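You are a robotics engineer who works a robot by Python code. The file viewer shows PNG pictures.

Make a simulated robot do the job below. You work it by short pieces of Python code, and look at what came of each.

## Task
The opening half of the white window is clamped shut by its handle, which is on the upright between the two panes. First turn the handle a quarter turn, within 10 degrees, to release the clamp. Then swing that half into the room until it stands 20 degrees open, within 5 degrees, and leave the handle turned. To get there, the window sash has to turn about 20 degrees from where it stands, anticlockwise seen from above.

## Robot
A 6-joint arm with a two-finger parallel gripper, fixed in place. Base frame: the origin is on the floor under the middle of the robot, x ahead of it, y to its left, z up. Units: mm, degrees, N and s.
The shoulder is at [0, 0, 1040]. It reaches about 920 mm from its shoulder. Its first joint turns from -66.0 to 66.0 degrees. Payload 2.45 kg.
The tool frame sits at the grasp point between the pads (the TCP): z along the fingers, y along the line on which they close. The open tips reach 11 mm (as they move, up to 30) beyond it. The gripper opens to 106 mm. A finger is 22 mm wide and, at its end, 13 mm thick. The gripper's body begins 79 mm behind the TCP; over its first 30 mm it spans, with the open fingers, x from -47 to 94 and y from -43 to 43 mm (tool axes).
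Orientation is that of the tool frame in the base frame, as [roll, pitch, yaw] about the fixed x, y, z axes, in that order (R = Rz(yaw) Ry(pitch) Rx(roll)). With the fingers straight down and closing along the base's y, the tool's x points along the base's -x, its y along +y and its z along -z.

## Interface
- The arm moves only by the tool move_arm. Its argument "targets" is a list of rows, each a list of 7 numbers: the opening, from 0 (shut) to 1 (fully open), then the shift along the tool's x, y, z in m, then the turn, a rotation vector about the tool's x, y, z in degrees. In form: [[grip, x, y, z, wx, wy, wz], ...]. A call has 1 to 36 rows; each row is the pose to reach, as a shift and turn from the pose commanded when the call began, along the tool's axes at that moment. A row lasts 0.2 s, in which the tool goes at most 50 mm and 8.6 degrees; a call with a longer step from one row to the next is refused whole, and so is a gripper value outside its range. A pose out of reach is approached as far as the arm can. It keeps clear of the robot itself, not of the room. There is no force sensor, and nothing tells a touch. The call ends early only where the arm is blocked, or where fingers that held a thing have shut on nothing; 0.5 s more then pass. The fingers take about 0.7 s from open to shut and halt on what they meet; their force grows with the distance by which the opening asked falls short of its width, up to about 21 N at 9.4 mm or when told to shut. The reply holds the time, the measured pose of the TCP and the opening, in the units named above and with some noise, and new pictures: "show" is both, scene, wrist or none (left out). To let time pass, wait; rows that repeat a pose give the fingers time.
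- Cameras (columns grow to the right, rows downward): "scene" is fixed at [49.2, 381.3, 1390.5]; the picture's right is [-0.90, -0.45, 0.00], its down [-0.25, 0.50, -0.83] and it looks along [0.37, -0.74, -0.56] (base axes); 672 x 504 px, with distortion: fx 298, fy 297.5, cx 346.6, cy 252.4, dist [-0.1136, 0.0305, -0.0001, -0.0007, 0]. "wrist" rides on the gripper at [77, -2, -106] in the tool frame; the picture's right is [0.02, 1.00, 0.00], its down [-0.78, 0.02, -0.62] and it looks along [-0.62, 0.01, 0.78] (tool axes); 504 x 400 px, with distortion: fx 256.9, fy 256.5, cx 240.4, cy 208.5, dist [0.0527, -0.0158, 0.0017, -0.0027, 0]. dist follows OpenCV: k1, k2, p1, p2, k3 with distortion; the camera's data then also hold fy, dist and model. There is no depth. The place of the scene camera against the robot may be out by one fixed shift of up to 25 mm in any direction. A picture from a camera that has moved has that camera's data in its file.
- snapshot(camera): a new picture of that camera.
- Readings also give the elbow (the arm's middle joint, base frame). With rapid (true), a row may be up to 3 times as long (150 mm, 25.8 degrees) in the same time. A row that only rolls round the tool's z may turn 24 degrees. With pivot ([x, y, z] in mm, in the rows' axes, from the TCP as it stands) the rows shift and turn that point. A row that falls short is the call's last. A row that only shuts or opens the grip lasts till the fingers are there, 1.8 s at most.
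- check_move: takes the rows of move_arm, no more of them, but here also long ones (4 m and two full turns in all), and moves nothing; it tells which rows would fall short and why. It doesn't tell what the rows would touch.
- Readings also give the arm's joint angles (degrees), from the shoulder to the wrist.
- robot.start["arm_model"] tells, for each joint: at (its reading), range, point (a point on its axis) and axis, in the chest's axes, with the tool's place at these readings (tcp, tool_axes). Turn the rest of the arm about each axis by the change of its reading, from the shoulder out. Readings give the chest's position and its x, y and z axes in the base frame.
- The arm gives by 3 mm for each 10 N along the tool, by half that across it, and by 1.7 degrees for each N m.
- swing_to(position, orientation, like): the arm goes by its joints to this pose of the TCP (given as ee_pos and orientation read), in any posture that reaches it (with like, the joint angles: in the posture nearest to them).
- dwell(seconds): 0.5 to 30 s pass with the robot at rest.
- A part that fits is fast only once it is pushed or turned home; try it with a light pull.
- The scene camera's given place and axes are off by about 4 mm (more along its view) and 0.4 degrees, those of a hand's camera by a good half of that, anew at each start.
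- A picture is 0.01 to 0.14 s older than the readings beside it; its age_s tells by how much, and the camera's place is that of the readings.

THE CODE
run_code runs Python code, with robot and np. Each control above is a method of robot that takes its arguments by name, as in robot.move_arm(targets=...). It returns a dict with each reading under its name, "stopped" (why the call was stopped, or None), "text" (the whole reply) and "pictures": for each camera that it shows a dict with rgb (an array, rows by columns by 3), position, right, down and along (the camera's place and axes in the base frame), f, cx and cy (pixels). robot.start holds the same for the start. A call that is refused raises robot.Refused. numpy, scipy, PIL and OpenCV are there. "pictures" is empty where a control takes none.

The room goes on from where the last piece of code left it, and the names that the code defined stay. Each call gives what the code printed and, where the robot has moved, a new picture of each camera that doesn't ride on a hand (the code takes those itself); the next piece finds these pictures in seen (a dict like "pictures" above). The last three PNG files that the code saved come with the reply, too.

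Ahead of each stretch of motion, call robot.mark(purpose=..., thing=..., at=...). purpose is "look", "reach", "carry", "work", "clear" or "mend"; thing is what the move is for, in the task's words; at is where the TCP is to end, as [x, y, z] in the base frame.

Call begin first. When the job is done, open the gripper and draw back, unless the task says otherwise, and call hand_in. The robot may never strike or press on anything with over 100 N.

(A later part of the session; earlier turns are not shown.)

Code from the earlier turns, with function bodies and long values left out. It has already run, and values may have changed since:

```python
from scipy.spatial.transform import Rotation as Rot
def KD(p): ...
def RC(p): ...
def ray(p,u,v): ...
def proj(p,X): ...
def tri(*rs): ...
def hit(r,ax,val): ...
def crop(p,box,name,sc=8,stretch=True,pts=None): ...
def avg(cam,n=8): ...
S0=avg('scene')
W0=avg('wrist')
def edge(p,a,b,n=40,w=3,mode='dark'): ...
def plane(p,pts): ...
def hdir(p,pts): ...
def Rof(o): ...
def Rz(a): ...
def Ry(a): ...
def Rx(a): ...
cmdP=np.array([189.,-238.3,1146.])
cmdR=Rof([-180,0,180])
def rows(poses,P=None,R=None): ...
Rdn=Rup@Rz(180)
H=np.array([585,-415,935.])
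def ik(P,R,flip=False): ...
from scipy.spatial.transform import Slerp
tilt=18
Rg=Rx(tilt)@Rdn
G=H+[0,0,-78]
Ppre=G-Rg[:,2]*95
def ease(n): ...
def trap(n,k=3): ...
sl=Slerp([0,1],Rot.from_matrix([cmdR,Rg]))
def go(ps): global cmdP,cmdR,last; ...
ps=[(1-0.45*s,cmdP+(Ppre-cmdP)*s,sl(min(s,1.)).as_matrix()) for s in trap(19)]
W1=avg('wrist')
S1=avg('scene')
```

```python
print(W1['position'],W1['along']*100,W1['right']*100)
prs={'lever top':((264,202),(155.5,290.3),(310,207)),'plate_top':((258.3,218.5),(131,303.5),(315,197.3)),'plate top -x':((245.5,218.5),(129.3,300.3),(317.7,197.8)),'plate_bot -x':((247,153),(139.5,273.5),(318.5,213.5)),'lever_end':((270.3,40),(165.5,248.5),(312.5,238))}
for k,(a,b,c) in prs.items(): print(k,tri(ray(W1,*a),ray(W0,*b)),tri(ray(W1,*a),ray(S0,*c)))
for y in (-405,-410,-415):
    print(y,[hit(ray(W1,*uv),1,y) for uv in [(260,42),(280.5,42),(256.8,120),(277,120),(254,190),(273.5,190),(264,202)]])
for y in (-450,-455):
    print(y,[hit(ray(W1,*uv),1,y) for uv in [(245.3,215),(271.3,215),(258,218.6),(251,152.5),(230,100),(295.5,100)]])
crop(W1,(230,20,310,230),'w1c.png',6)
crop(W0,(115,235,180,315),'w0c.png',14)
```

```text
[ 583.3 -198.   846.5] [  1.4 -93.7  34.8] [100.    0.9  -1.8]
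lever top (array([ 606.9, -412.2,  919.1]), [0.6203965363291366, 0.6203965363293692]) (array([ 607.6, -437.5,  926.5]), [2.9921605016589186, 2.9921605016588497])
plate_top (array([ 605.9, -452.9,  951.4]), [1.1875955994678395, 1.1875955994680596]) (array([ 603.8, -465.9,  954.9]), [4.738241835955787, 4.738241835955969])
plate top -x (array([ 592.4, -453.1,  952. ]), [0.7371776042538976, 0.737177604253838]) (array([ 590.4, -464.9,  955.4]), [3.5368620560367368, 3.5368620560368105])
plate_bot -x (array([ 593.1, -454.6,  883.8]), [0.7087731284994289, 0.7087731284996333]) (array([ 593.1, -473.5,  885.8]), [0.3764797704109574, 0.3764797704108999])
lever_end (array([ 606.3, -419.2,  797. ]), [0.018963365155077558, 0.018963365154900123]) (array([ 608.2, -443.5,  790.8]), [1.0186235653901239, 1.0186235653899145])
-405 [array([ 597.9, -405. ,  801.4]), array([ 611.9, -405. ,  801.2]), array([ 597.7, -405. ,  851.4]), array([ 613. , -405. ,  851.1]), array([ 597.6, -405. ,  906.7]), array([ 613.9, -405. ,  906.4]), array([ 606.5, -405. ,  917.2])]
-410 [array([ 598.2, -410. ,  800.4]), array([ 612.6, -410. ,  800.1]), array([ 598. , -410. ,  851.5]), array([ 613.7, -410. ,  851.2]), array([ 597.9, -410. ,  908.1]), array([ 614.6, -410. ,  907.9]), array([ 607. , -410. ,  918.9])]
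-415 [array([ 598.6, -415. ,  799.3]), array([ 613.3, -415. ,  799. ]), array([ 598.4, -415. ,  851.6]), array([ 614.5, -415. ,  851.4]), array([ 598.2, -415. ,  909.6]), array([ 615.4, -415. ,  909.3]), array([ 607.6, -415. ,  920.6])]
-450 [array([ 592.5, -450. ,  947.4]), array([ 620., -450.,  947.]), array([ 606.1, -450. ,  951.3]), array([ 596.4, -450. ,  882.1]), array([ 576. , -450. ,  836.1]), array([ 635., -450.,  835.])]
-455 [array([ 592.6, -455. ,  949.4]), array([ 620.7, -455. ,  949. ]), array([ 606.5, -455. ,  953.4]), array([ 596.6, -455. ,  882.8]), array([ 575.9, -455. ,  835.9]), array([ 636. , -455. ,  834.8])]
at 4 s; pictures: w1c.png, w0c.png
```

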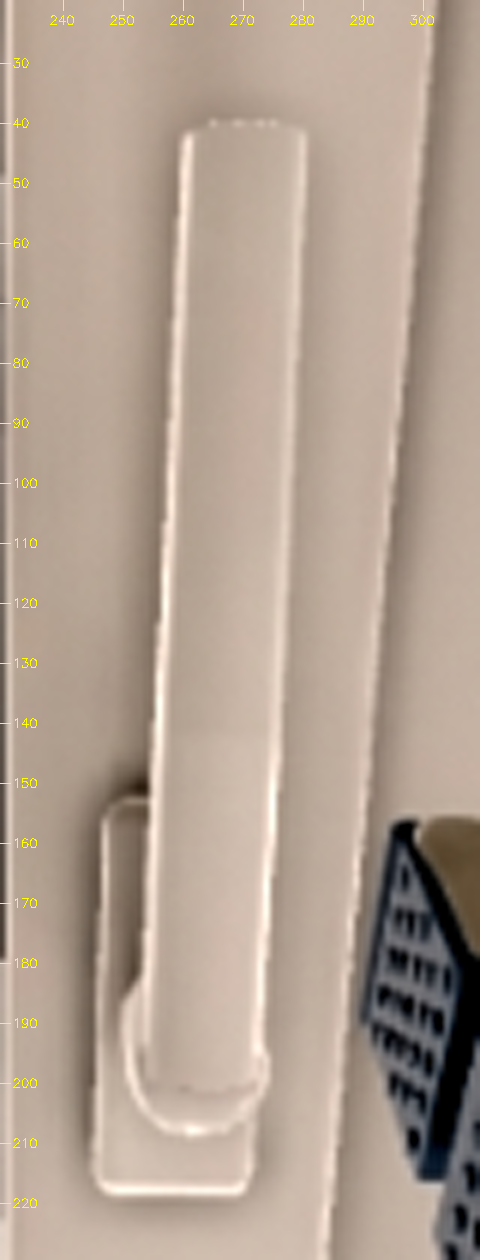

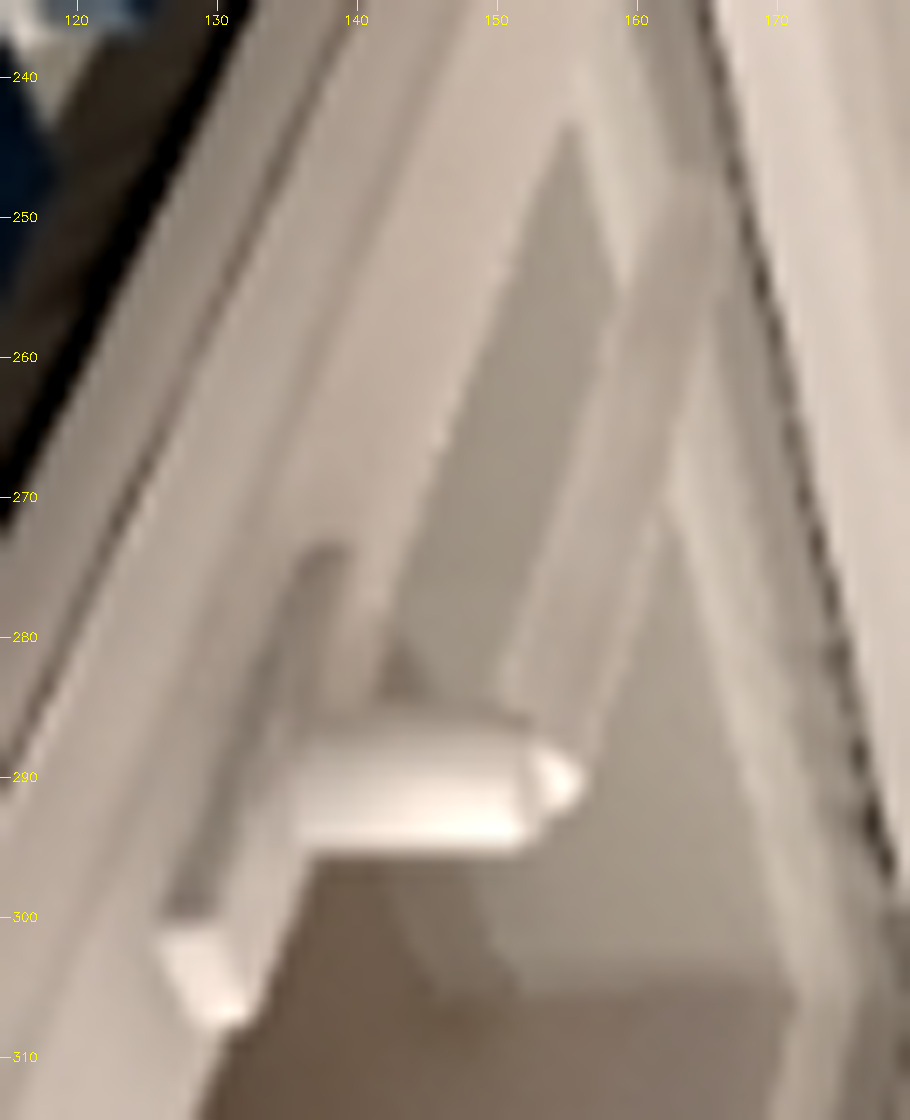

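```python
from scipy.optimize import least_squares
obs=[([606.7,-419,918.5],(310.8,207.2),1),([606.3,-457,952.5],(315,196.8),1),([592.6,-456,883.5],(319,213.3),1),
 ([188.9,-238.4+62,1134.5],(408.8,199.5),.7),([188.9,-238.4-53,1134.5],(422.3,182.3),.7),([112,-238.4,1252],(460.5,142),.5)]
def adj(p,x):
    q=dict(p);q['position']=p['position']+x[:3];Q=Rot.from_rotvec(x[3:6],degrees=True).as_matrix()
    for k in('right','down','along'):q[k]=Q@p[k]
    return q
e_r=edge(S1,(568,5),(497,250),mode='g',w=2.5); e_g=edge(S1,(534,5),(465,280),w=3); e_m=edge(S0,(325.5,5),(331,265),w=3)
def res(x):
    q=adj(S0,x);r=[]
    for X,uv,w_ in obs:r+=list((proj(q,X)[0]-uv)*w_/.6)
    for a,b in [((331,272),(153,190)),((327,287.5),(170,181))]:
        r.append(tri(ray(q,*a),ray(W0,*b))[1][0]/2)
    for e in (e_g,e_m): r.append(plane(q,e)[0][2]**2*1e0/0.003**2*.5)
    return r+list(x[:3]/14)+list(x[3:]/.25)
f=least_squares(res,np.zeros(6));print(f.x,f.x[3:]*10,f.fun);sx=f.x
q=adj(S1,sx)
for e in(e_r,e_g): print(np.array([hit(ray(q,*u),1,-461) for u in e[::6]]))
for uv in [(327,287),(315.5,284)]:print(hit(ray(q,*uv),1,-461))
crop(S1,(440,0,620,300),'a.png',4)
```

```text
[-2.6 21.3  2.9  0.1  0.   0.1] [1.1 0.2 1.4] [-1.   1.9  0.4 -1.4  0.4  0.4  0.1 -0.2  0.1 -0.2  0.1 -0.1  0.   0.7
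  0.   0.  -0.2  1.5  0.2  0.4  0.1  0.5]
[[ -29.6 -461.  1505.5]
 [ -29.3 -461.  1440.9]
 [ -30.2 -461.  1366.7]
 [ -30.3 -461.  1283.8]
 [ -30.4 -461.  1191.2]
 [ -30.6 -461.  1087.1]
 [ -30.4 -461.   968.5]]
[[  34.8 -461.  1507.7]
 [  35.  -461.  1429.9]
 [  35.2 -461.  1341.4]
 [  35.3 -461.  1241.7]
 [  35.3 -461.  1129. ]
 [  35.3 -461.   999.5]
 [  35.7 -461.   847.3]]
[ 577.2 -461.   520.4]
[ 637.6 -461.   514.9]
at 4 s; pictures: a.png
```

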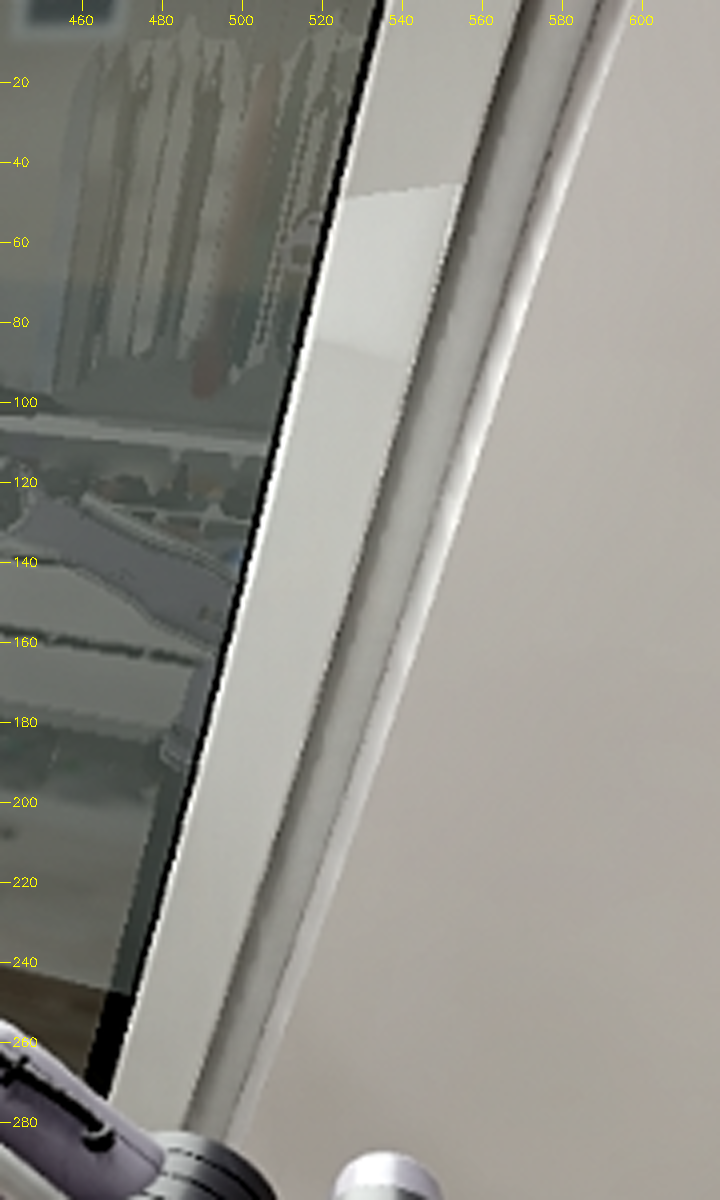

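```python
H=np.array([606.5,-419,918.]);hinge=np.array([-30,-461,0.])
L=H+[0,0,-80]
G=L-Rg[:,2]*9
chk=[(.5,G,Rg)]
for a in (30,60,90): chk.append((0,H+Ry(a)@(G-H),Ry(a)@Rg))
_,G2,R2=chk[-1]
for a in (10,20,22): chk.append((0,hinge+Rz(a)@(G2-hinge),Rz(a)@R2))
_,G3,R3=chk[-1]
chk.append((.5,G3-R3[:,2]*90,R3))
t=robot.check_move(targets=rows(chk))['text'];print(t)
for g,p,r in chk: print('   ',p,ik(p,r))
if 'every row' in t:
    P0=cmdP.copy();ps=[]
    for s in trap(7,2):
        p=P0+(G-P0)*s; k=min(1,s/0.65); p[0]=P0[0]+(G[0]-P0[0])*np.sin(k*np.pi/2)
        ps.append((.55-.13*s,p,Rg))
    robot.mark(purpose='reach',thing='window handle',at=[float(x) for x in G])
    go(ps)
    W2=avg('wrist')
    crop(W2,(0,0,504,400),'w2.png',2,pts=proj(W2,[H+[sx_,0,-z] for z in (0,40,80,120) for sx_ in(-8,8)]+[[592.5,-453,952],[620.3,-453,952]]))
```

```text
every row is in reach
    [ 606.5 -410.4  840.8] [ 17.9  81.6 127.5 -71.2  73.   84.3]
    [ 567.9 -410.4  851.1] [ 18.   80.7 128.4 -74.3  81.6  56.4]
    [ 539.6 -410.4  879.4] [ 18.   79.8 128.9 -81.1  87.7  28.4]
    [ 529.3 -410.4  918. ] [ 18.1  79.1 129.  -90.   89.9   0. ]
    [ 512.  -314.1  918. ] [  9.4  68.1 145.9 -90.   88.6   0. ]
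    [ 478.3 -222.2  918. ] [ -0.4  61.4 160.4 -90.   88.4   0. ]
    [ 469.6 -204.6  918. ] [ -2.6  60.5 163.3 -90.   88.6   0. ]
    [ 463.3 -114.8  918. ] [-13.9  60.8 162.1 -90.   99.9   0. ]
time: 6.0
ee_pos: [606.3, -410.8, 840.0]
orientation: [179.9, 72.0, 89.8]
opening: 44.5
joint angles: [17.9, 81.7, 0.0, 127.5, -71.2, 73.0, 84.3]
elbow: [292.8, -94.7, 1083.3]
joints allow a turn about the tool's z of: [80.0, -250.0]
chest position: [1.4, -0.1, 1039.6]
chest axes: [[1.0, 0.0, 0.0], [0.0, 1.0, 0.0], [0.0, 0.0, 1.0]] | stopped: None
err [-0.2 -0.4 -0.8] [-0.  -0.  -0.1]
at 6 s; pictures: scene, w2.png
```

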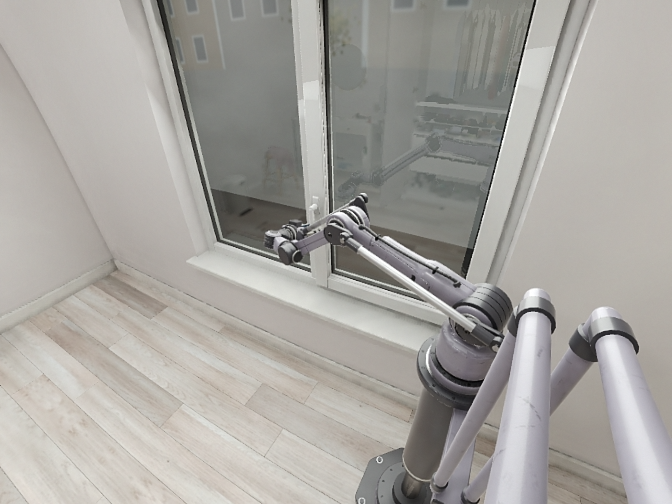

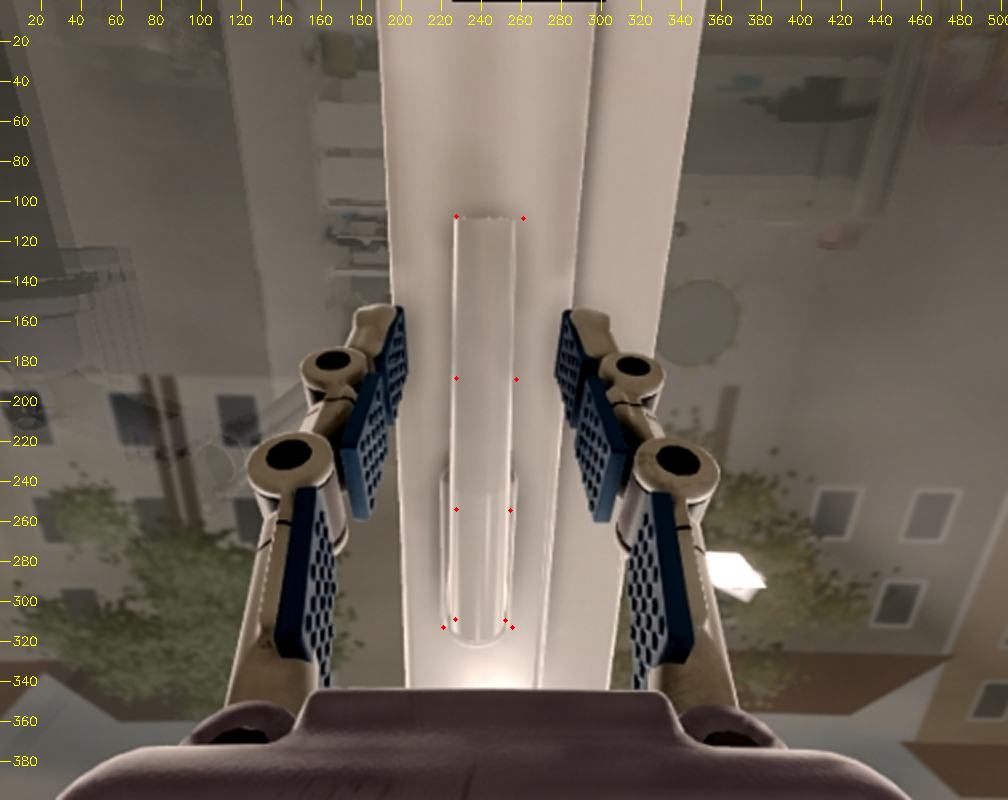

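```python
print(tri(ray(W1,270.3,40),ray(W2,242.5,108)),tri(ray(W1,262,208.5),ray(W2,238.5,322)))
robot.mark(purpose='reach',thing='window handle',at=[float(x) for x in G])
go([(0,G,Rg)])
W3=avg('wrist');crop(W3,(0,0,504,400),'w3.png',2)
```

```text
(array([ 605.6, -414.4,  798. ]), [0.18184725543184949, 0.18184725543178565]) (array([ 606.2, -419.2,  928.3]), [0.3299338079048883, 0.32993380790459853])
time: 6.8
ee_pos: [606.3, -410.5, 840.0]
orientation: [179.9, 72.0, 89.7]
opening: 16.5
joint angles: [17.9, 81.6, 0.0, 127.6, -71.2, 73.0, 84.4]
elbow: [293.9, -96.6, 1085.8]
joints allow a turn about the tool's z of: [80.0, -250.0]
chest position: [1.4, -0.1, 1039.6]
chest axes: [[1.0, 0.0, 0.0], [0.0, 1.0, 0.0], [0.0, 0.0, 1.0]] | stopped: None
err [-0.2 -0.1 -0.8] [-0.  -0.  -0.2]
at 7 s; pictures: scene, w3.png
```

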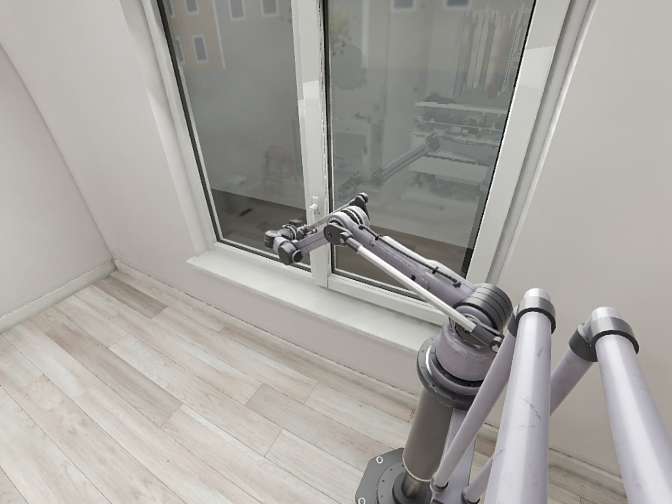

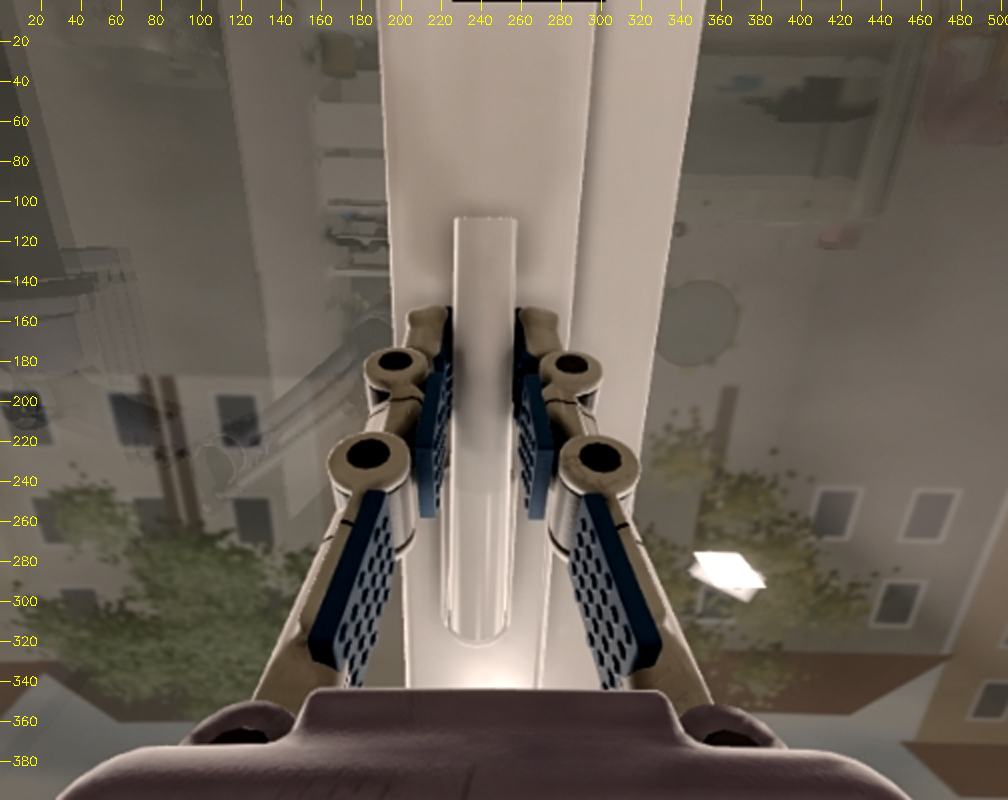

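```python
H=np.array([606.5,-419,917.5])
def turn(a): return (0,H+Ry(a)@(G-H),Ry(a)@Rg)
robot.mark(purpose='work',thing='window handle',at=[float(x) for x in turn(90)[1]])
go([turn(a) for a in (2,5,8)])
W4=avg('wrist',4);crop(W4,(0,0,504,400),'w4.png',2)
```

```text
time: 7.7
ee_pos: [605.6, -409.5, 841.3]
orientation: [-160.8, 71.0, 109.6]
opening: 18.2
joint angles: [17.7, 81.7, 0.0, 127.2, -71.4, 73.7, 78.2]
elbow: [291.9, -93.8, 1083.7]
joints allow a turn about the tool's z of: [90.0, -240.0]
chest position: [1.9, -0.2, 1039.6]
chest axes: [[1.0, 0.0001, -0.0005], [-0.0001, 1.0, 0.0001], [0.0005, -0.0001, 1.0]] | stopped: None
err [ 9.8  0.9 -0.2] [ 0.  -1.9  1.4]
at 8 s; pictures: scene, w4.png
```

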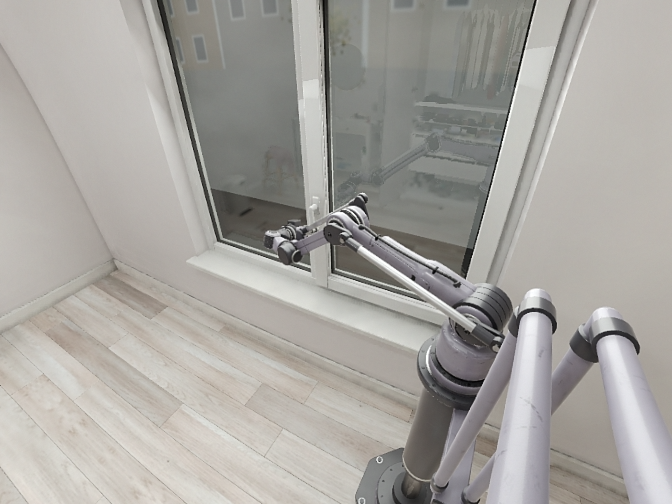

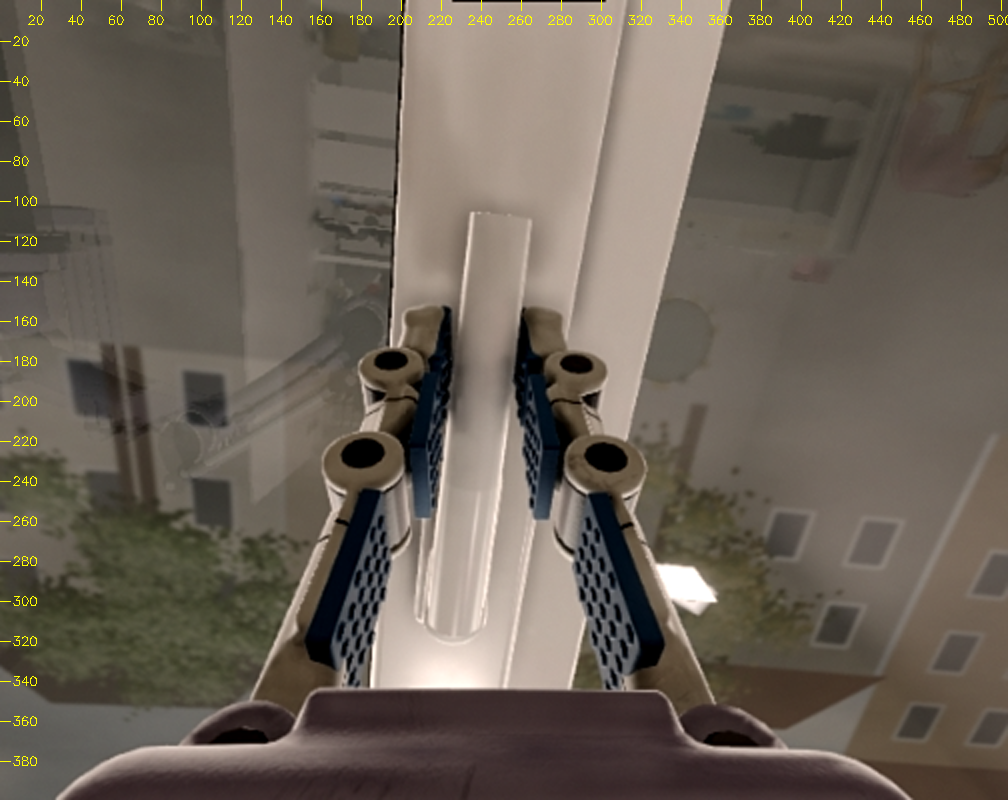

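```python
for a in range(0,-91,-10):
    g,p,r=turn(a);print(a,p,ik(p,r))
def limited(Lp,R,lim=170.5):
    # keep lever point in the pads, roll back about tool z if last joint is over its limit
    P=Lp-R[:,2]*9
    q7=ik(P,R)[5]%360
    ex=max(0,q7-lim)
    return (0,P,R@Rz(-ex)),ex
def turn2(a,sw=0):
    Lp=H+Ry(a)@(L-H);R=Ry(a)@Rg
    return limited(hinge+Rz(sw)@(Lp-hinge),Rz(sw)@R)
chk=[turn2(a)[0] for a in range(0,-91,-10)]+[turn2(-90,s)[0] for s in(5,10,15,20)]
for g,p,r in chk[-7:]:print(p,ik(p,r))
print(robot.check_move(targets=rows(chk))['text'])
print([hit(ray(W4,*uv),1,-419) for uv in [(250,107),(226.5,311)]],[hit(ray(W3,*uv),1,-419) for uv in [(242.5,108),(238.5,312)]])
```

```text
0 [ 606.5 -410.4  840.8] [ 17.9  81.6 127.5 -71.2  73.   84.3]
-10 [ 619.8 -410.4  841.9] [ 17.8  81.8 127.1 -71.1  70.   93.8]
-20 [ 632.7 -410.4  845.4] [ 17.8  82.  126.8 -71.6  67.  103.5]
-30 [ 644.9 -410.4  851.1] [ 17.8  82.1 126.5 -72.7  64.1 113.5]
-40 [ 655.8 -410.4  858.7] [ 17.7  82.2 126.2 -74.4  61.4 123.8]
-50 [ 665.3 -410.4  868.2] [ 17.7  82.2 126.  -76.6  59.  134.4]
-60 [ 672.9 -410.4  879.1] [ 17.7  82.2 125.7 -79.4  57.  145.4]
-70 [ 678.6 -410.4  891.3] [ 17.7  82.2 125.6 -82.6  55.6 156.7]
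-80 [ 682.1 -410.4  904.2] [ 17.7  82.  125.4 -86.2  54.6 168.3]
-90 [ 683.2 -410.4  917.5] [ 17.7  81.9 125.3 -90.   54.3 180. ]
[ 678.6 -410.4  891.3] [ 17.7  82.2 125.6 -82.6  55.6 156.7]
[ 682.1 -410.4  904.2] [ 17.7  82.  125.4 -86.2  54.6 168.3]
[ 683.2 -410.4  917.5] [ 17.7  81.9 125.3 -90.   54.3 170.5]
[ 676.1 -348.5  917.5] [ 13.4  74.8 135.1 -90.   53.6 170.5]
[ 663.6 -287.4  917.5] [  9.   69.6 143.4 -90.   53.  170.5]
[ 645.8 -227.6  917.5] [  4.2  65.6 150.9 -90.   52.8 170.5]
[ 622.9 -169.6  917.5] [ -1.   62.4 158.1 -90.   53.  170.5]
every row is in reach
[array([ 605.6, -419. ,  797.2]), array([ 607.8, -419. ,  921.4])] [array([ 605.5, -419. ,  797.9]), array([ 605.7, -419. ,  920.3])]
at 8 s; pictures: scene
```

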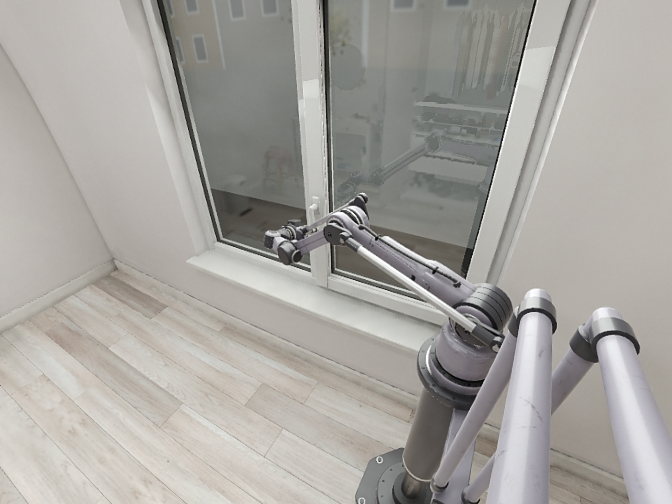

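```python
robot.mark(purpose='work',thing='window handle',at=[float(x) for x in turn(-90)[1]])
go([turn(a) for a in (4,-1,-4,-6)])
W5=avg('wrist',4);crop(W5,(0,0,504,400),'w5.png',2)
```

```text
time: 8.7
ee_pos: [605.7, -411.6, 842.3]
orientation: [166.7, 71.5, 75.8]
opening: 18.1
joint angles: [17.9, 81.5, 0.0, 127.5, -71.1, 72.9, 88.7]
elbow: [292.4, -94.4, 1086.3]
joints allow a turn about the tool's z of: [80.0, -260.0]
chest position: [1.0, 0.1, 1039.6]
chest axes: [[1.0, 0.0, 0.0004], [0.0, 1.0, -0.0002], [-0.0004, 0.0002, 1.0]] | stopped: None
err [-8.8 -1.2  1.1] [ 0.1  1.8 -1.6]
at 9 s; pictures: scene, w5.png
```

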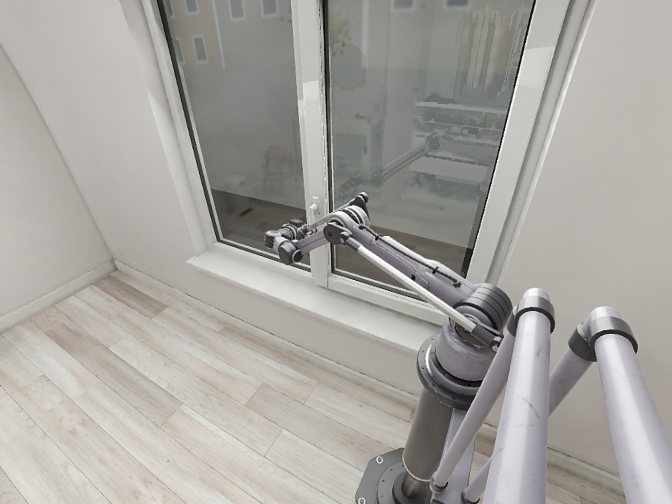

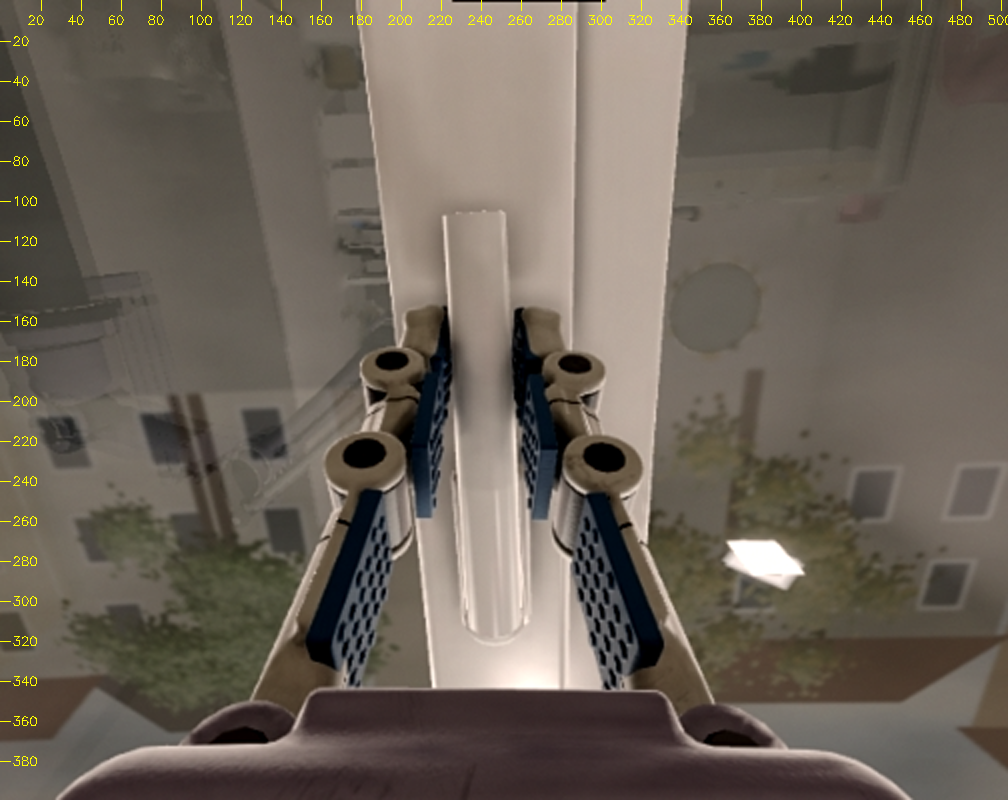

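```python
np.set_printoptions(precision=2,suppress=True)
def line_on(p,X0,X1,y,mode='bright',w=4,n=30):
    a,b=proj(p,[X0,X1]);e=edge(p,a,b,n=n,w=w,mode=mode)
    P=np.array([hit(ray(p,*u),1,y) for u in e]);return P,e
W5=avg('wrist',8)
for nm,p in(('W2',W2),('W3',W3),('W4',W4),('W5',W5)):
    out=[];pts=[]
    for X0,X1,y in(([598,-419,802],[598,-419,816],-419),([613,-419,802],[613,-419,816],-419),([597.5,-419,885],[597.5,-419,905],-419),([614.5,-419,885],[614.5,-419,905],-419),([637,-461,740],[637,-461,810],-461),([637,-461,925],[637,-461,975],-461),([575.5,-461,740],[575.5,-461,810],-461),([575.5,-461,935],[575.5,-461,975],-461)):
        P,e=line_on(p,X0,X1,y,w=3);out.append(np.median(P[:,0]));pts+=list(e[::3])
    out=np.array(out)
    lv=np.degrees(((out[2]+out[3])-(out[0]+out[1]))/2/86);st=np.degrees(((out[5]+out[7])-(out[4]+out[6]))/2/177)
    print(nm,out,'lever',round(lv,2),'stile',round(st,2),'rel',round(lv-st,2))
    g=p['rgb'].mean(2)
    c=[]
    for x0,x1,y0,y1 in((160,210,172,190),(275,330,172,192),(130,200,217,238),(285,355,217,240)):
        m=np.clip(30-g[y0:y1,x0:x1],0,None)*(p['rgb'][y0:y1,x0:x1,2]<=p['rgb'][y0:y1,x0:x1,0]+2);yy,xx=np.mgrid[y0:y1,x0:x1];c.append((m*xx).sum()/m.sum())
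    print('  pins',np.array(c),(c[0]+c[1])/2,(c[2]+c[3])/2)
    if nm!='W2':crop(p,(170,90,320,345),nm+'c.png',4,pts=pts)
for i in range(3):
    r=robot.snapshot(camera='wrist');print(r['text'])
```

```text
W2 [598.19 612.45 597.13 613.76 635.22 634.51 575.79 575.98] lever 0.08 stile -0.08 rel 0.17
  pins [166.56 313.87 149.08 328.49] 240.21392422970214 238.7832930115933
W3 [598.19 612.46 597.08 613.84 635.22 634.53 575.84 576.  ] lever 0.09 stile -0.09 rel 0.17
  pins [197.15 283.91 183.96 299.34] 240.5331357917342 241.65414182316024
W4 [598.73 613.12 598.81 615.93 635.3  637.46 575.81 577.08] lever 0.96 stile 0.56 rel 0.4
  pins [195.11 286.14 181.17 302.39] 240.62694680318674 241.78147953952583
W5 [596.5  614.49 598.8  615.72 637.61 636.39 577.24 577.52] lever 1.18 stile -0.15 rel 1.33
  pins [195.33 283.63 181.94 301.47] 239.4800734622351 241.70521095609035
taken
taken
taken
at 9 s; pictures: W3c.png, W4c.png, W5c.png
```

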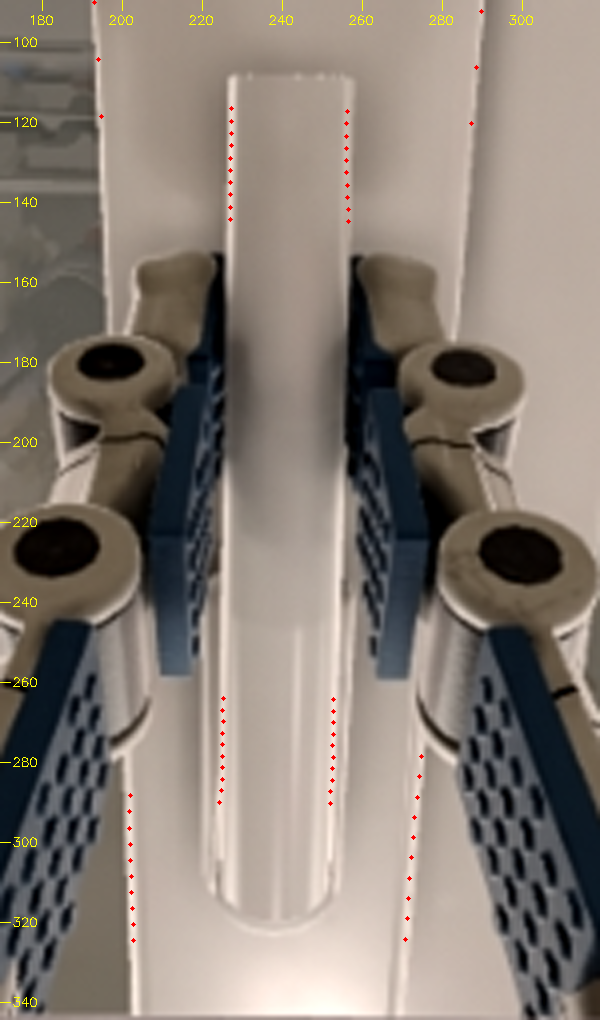

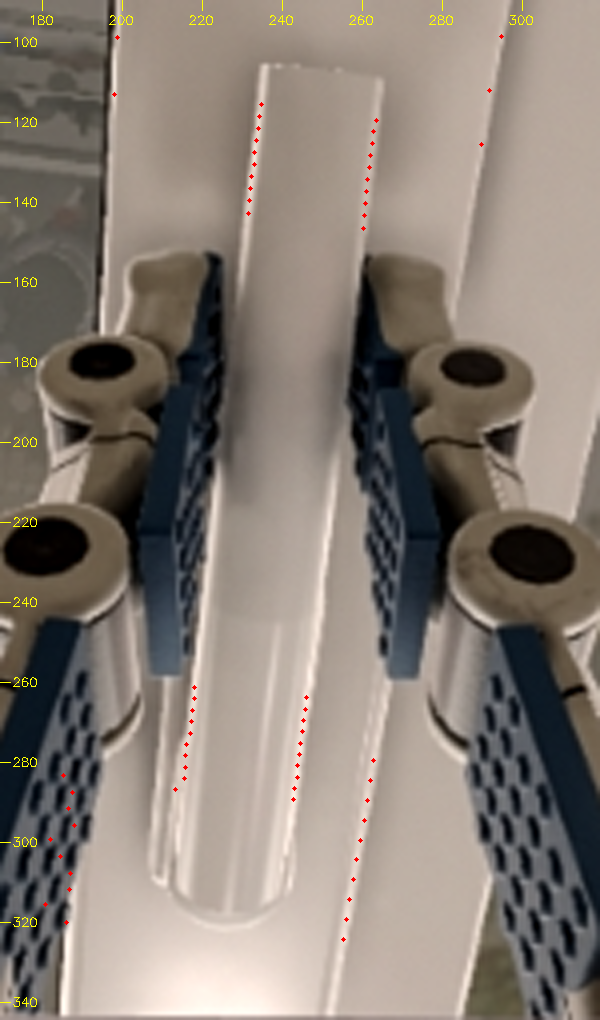

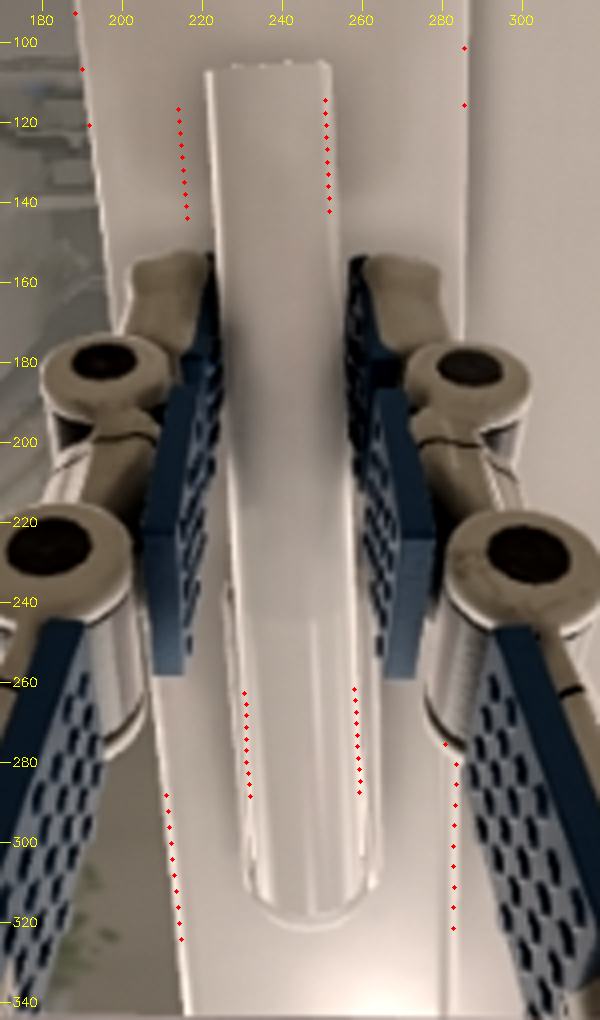

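```python
def tp(a,push):
    g,p,r=turn(a);return (0,p+r[:,2]*push,r)
robot.mark(purpose='work',thing='window handle',at=[float(x) for x in turn(90)[1]])
go([tp(-3,1),tp(1,2.5),tp(3,3.5)])
print(ik(cmdP,cmdR), cmdR.T@(np.array(last['ee_pos'])-cmdP))
```

```text
time: 9.6
ee_pos: [605.7, -411.7, 842.0]
orientation: [-175.1, 71.8, 94.7]
opening: 16.7
joint angles: [17.9, 81.6, 0.0, 127.2, -71.0, 73.3, 82.8]
elbow: [292.4, -94.4, 1086.3]
joints allow a turn about the tool's z of: [90.0, -250.0]
chest position: [1.5, 0.0, 1039.6]
chest axes: [[1.0, 0.0001, -0.0001], [-0.0001, 1.0, -0.0001], [0.0001, 0.0001, 1.0]] | stopped: None
err [3.27 2.07 2.19] [ 0.14 -1.47  0.04]
[ 18.16  81.86 127.33 -71.24  73.67  81.39] [-1.61  3.15 -2.7 ]
at 10 s; pictures: scene
```

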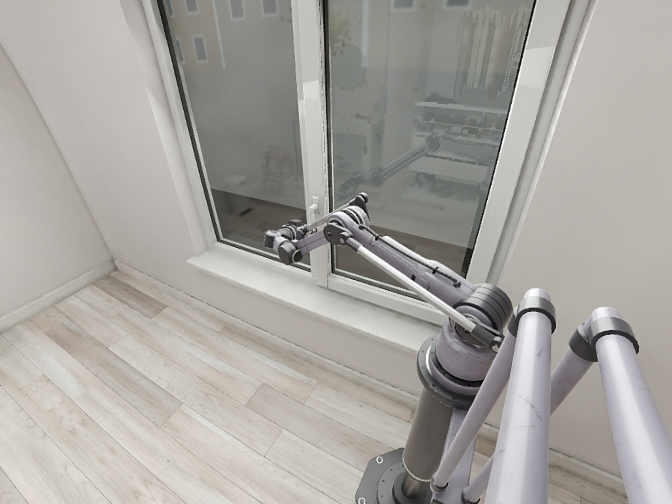

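```python
Gold,Rold=G.copy(),Rg.copy()
H=np.array([606.2,-420,918.]);L=H+[0,0,-106]
Rg=Rx(25)@Rdn;G=L-Rg[:,2]*9
for sg in(1,-1):
    chk=[turn2(sg*a)[0] if sg<0 else turn(a) for a in range(0,91,15)]
    _,G2,R2=chk[-1]
    chk+=[(0,hinge+Rz(a)@(G2-hinge),Rz(a)@R2) for a in(10,20,22)]
    t=robot.check_move(targets=rows(chk))['text'];print(sg,t,[ik(p,r) for g,p,r in (chk[0],chk[6],chk[-1])])
    assert 'every row' in t
N=np.array([605.8,-411.3,841.8])
ps=[(0,N,Rold),(.28,N,Rold)]+[(.28,N+(G-N)*s,Rx(18+7*s)@Rdn) for s in ease(4)]
robot.mark(purpose='mend',thing='window handle',at=[float(x) for x in G])
go(ps)
go([(0,G,Rg)])
W6=avg('wrist',4);crop(W6,(0,0,504,400),'w6.png',2)
```

```text
1 every row is in reach [array([ 18.86,  82.15, 126.5 , -63.77,  72.97,  81.79]), array([ 19.05,  79.84, 127.94, -90.  ,  95.95,   0.  ]), array([ -1.29,  60.7 , 162.51, -90.  ,  94.29,   0.  ])]
-1 every row is in reach [array([ 18.86,  82.15, 126.5 , -63.77,  72.97,  81.79]), array([ 18.66,  82.49, 124.42, -90.  ,  46.34, 170.5 ]), array([ -1.86,  61.45, 160.29, -90.  ,  44.86, 170.5 ])]
time: 11.2
ee_pos: [607.9, -411.2, 815.2]
orientation: [-179.8, 65.1, 90.0]
opening: 30.2
joint angles: [18.7, 82.6, 0.0, 126.2, -64.0, 73.3, 81.9]
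elbow: [296.4, -97.4, 1080.5]
joints allow a turn about the tool's z of: [90.0, -250.0]
chest position: [1.4, -0.1, 1039.6]
chest axes: [[1.0, 0.0, 0.0], [0.0, 1.0, 0.0], [0.0, 0.0, 1.0]] | stopped: None
err [ 1.7   0.64 -0.6 ] [-0.1   0.08 -0.18]
time: 12.0
ee_pos: [606.3, -410.4, 815.2]
orientation: [-179.7, 65.1, 89.9]
opening: 16.3
joint angles: [18.7, 82.6, 0.0, 126.2, -64.0, 73.4, 81.9]
elbow: [296.4, -97.4, 1080.5]
joints allow a turn about the tool's z of: [90.0, -250.0]
chest position: [1.3, -0.1, 1039.6]
chest axes: [[1.0, 0.0, 0.0001], [0.0, 1.0, 0.0], [-0.0001, 0.0, 1.0]] | stopped: None
err [ 0.1   1.44 -0.6 ] [-0.1   0.13 -0.37]
at 12 s; pictures: scene, w6.png
```

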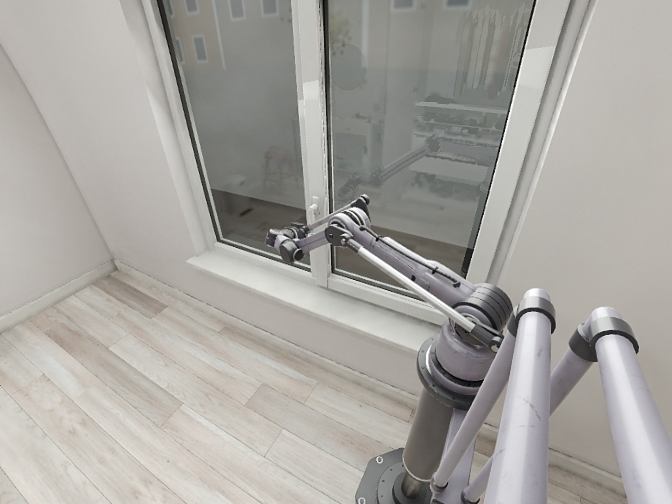

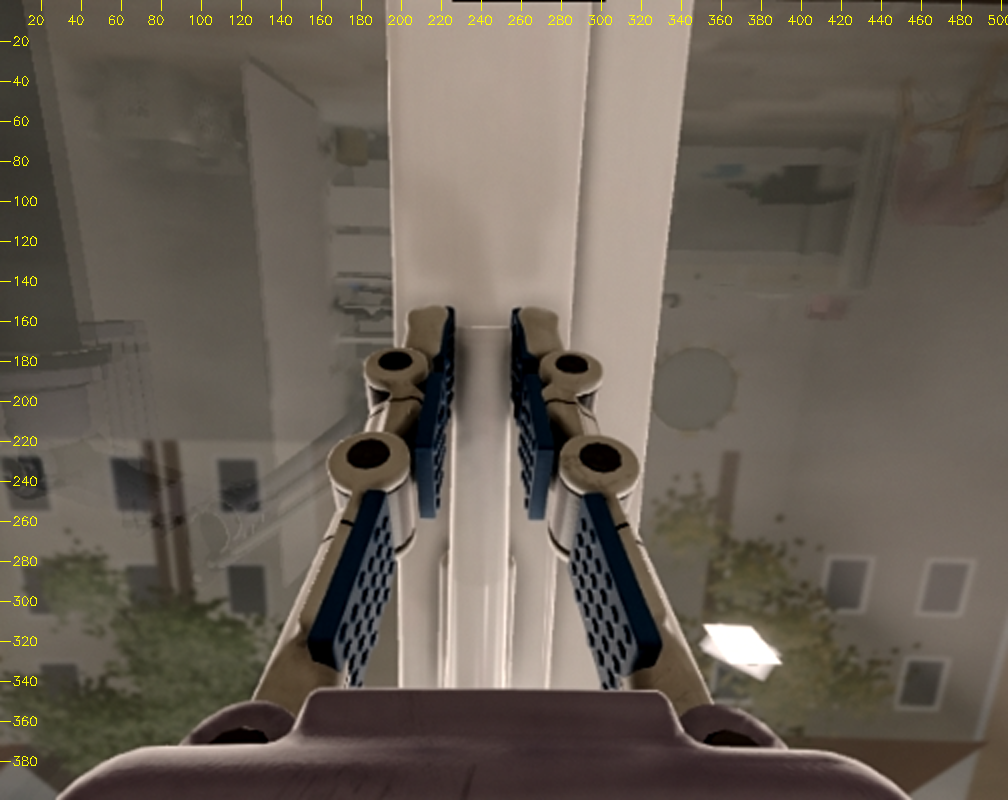

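```python
def hang(r=None):
    r=r or last
    p=np.array(r['ee_pos'])+Rof(r['orientation'])[:,2]*9-H
    return np.degrees(np.arctan2(-p[0],-p[2])),np.hypot(p[0],p[2]),p[1]
robot.mark(purpose='work',thing='window handle',at=[float(x) for x in turn(90)[1]])
go([turn(a) for a in (2,5,7.5)]);print(hang(),ik(cmdP,cmdR))
W7=avg('wrist',4);crop(W7,(0,0,504,400),'w7.png',2)
```

```text
time: 13.0
ee_pos: [602.4, -409.8, 815.9]
orientation: [-166.3, 64.3, 103.7]
opening: 18.1
joint angles: [18.7, 82.2, 0.0, 126.4, -64.1, 74.5, 76.1]
elbow: [293.6, -98.8, 1084.3]
joints allow a turn about the tool's z of: [90.0, -240.0]
chest position: [1.8, -0.2, 1039.6]
chest axes: [[1.0, 0.0, -0.0004], [0.0, 1.0, 0.0001], [0.0004, -0.0001, 1.0]] | stopped: None
err [ 9.54  2.04 -0.78] [ 0.08 -1.6   1.3 ]
(np.float64(2.1659093604250983), np.float64(105.96759528292401), np.float64(2.0403674449125333)) [ 18.88  81.96 126.73 -64.42  76.05  75.15]
at 13 s; pictures: scene, w7.png
```

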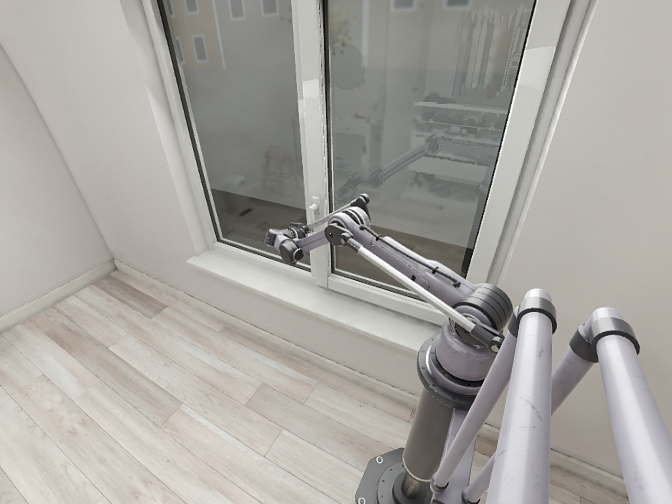

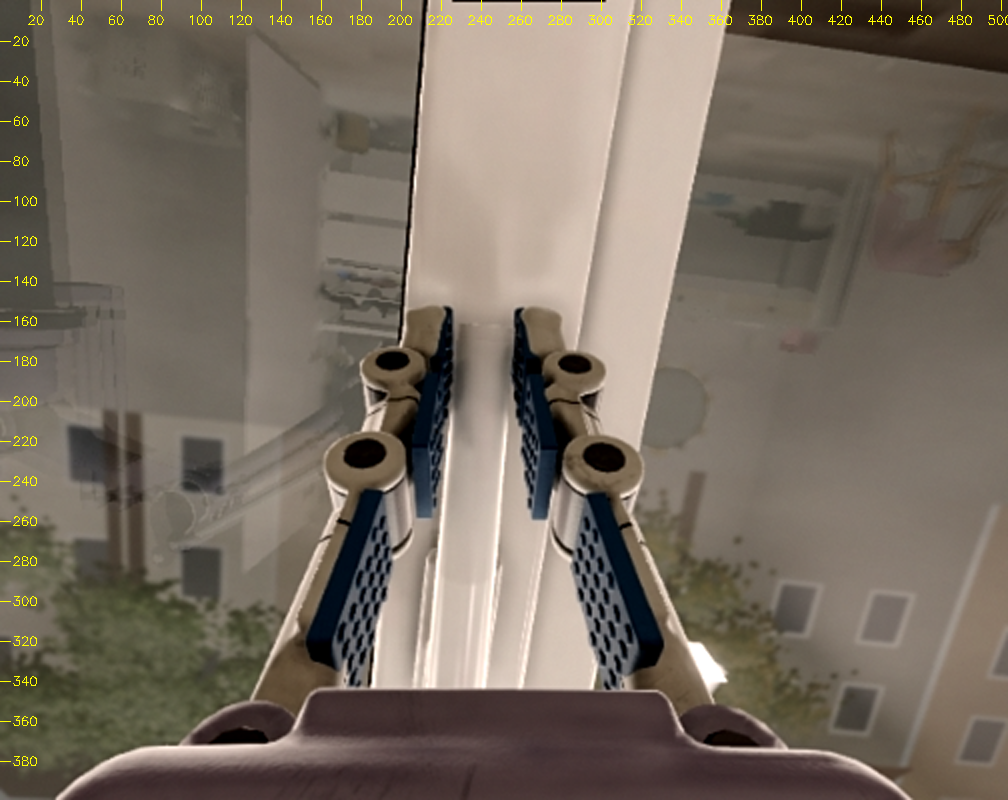

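```python
def brief(ps):
    global cmdP,cmdR,last
    r=robot.move_arm(targets=rows(ps)); last=r
    if r['stopped'] is None: cmdP,cmdR=np.array(ps[-1][1]),ps[-1][2]
    else: cmdP,cmdR=np.array(r['ee_pos']),Rof(r['orientation']);print(r['text'])
    e=np.array(r['ee_pos'])-ps[-1][1]
    print('t',r['time'],'pos',r['ee_pos'],'err',e,'rot',Rot.from_matrix(Rof(r['orientation'])@ps[-1][2].T).as_rotvec(degrees=True),'open',r['opening'],'chest',r['chest position'],np.array(hang()),r['stopped'])
    return r['stopped'] is None and np.linalg.norm(e)<12.5 and r['opening']<21
for seg in ([9,10.5],[13,16],[19.5,23,26]):
    if not brief([turn(a) for a in seg]): break
W8=avg('wrist',4);crop(W8,(0,0,504,400),'w8.png',2)
```

```text
t 13.6 pos [596.7, -410.8, 815.5] err [ 9.12  1.04 -2.01] rot [-0.04 -1.54  1.7 ] open 18.1 chest [1.8, -0.2, 1039.6] [  5.3  106.7    1.03] None
t 14.4 pos [586.4, -409.7, 818.2] err [ 8.37  2.14 -1.56] rot [ 0.22 -1.59  1.38] open 17.5 chest [1.8, -0.2, 1039.6] [ 11.23 105.53   2.14] None
t 15.3 pos [570.3, -409.2, 823.3] err [ 8.9   2.64 -2.85] rot [ 0.46 -1.76  1.35] open 17.5 chest [1.9, -0.3, 1039.6] [ 20.78 105.06   2.64] None
at 15 s; pictures: scene, w8.png
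```

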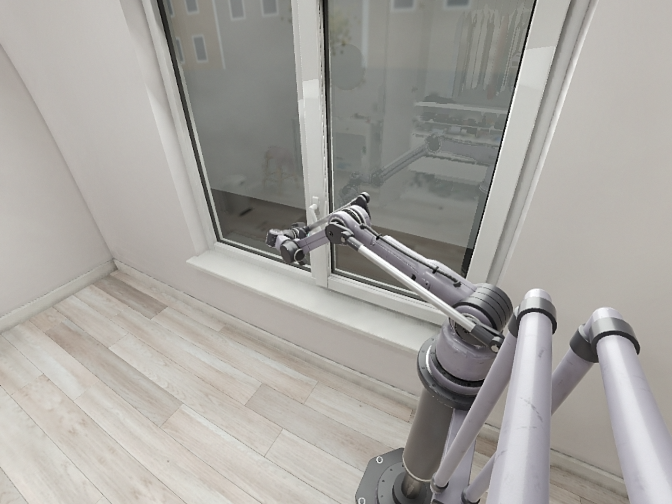

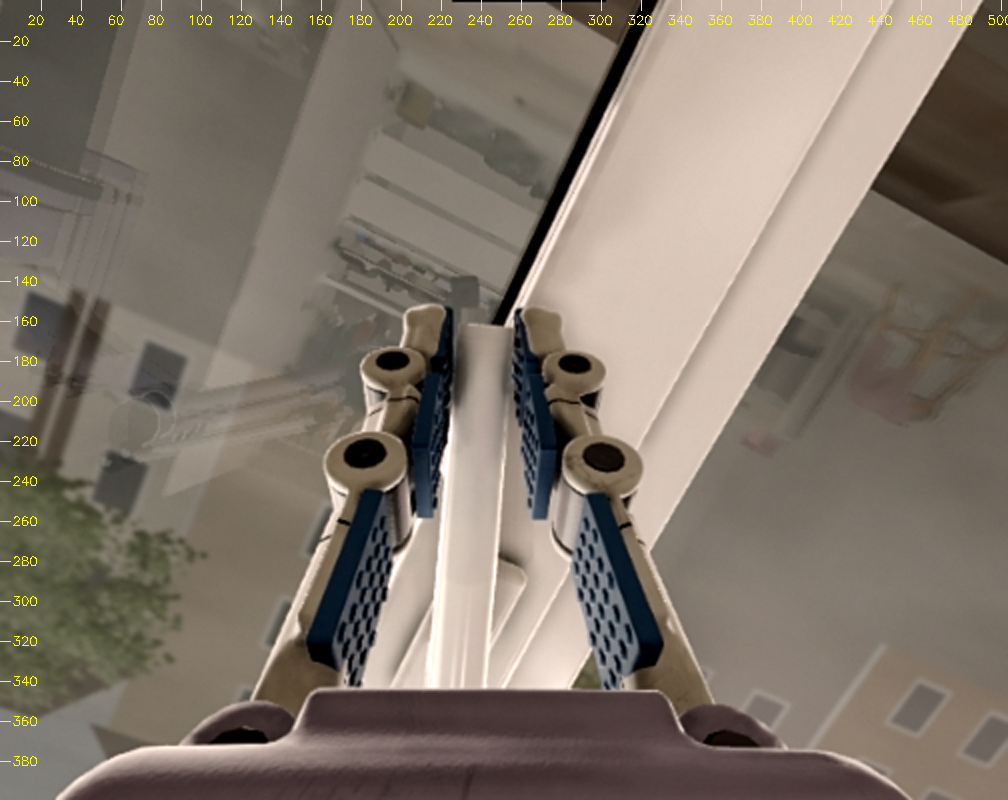

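```python
brief([turn(26+64*s) for s in trap(14,2)])
W9=avg('wrist',4);crop(W9,(0,0,504,400),'w9.png',2)
```

```text
t 18.6 pos [502.4, -411.6, 915.5] err [-1.6   0.24 -2.5 ] rot [ 1.23 -0.91 -0.1 ] open 16.5 chest [1.6, -0.3, 1039.6] [ 88.54 107.65   0.25] None
at 19 s; pictures: scene, w9.png
```

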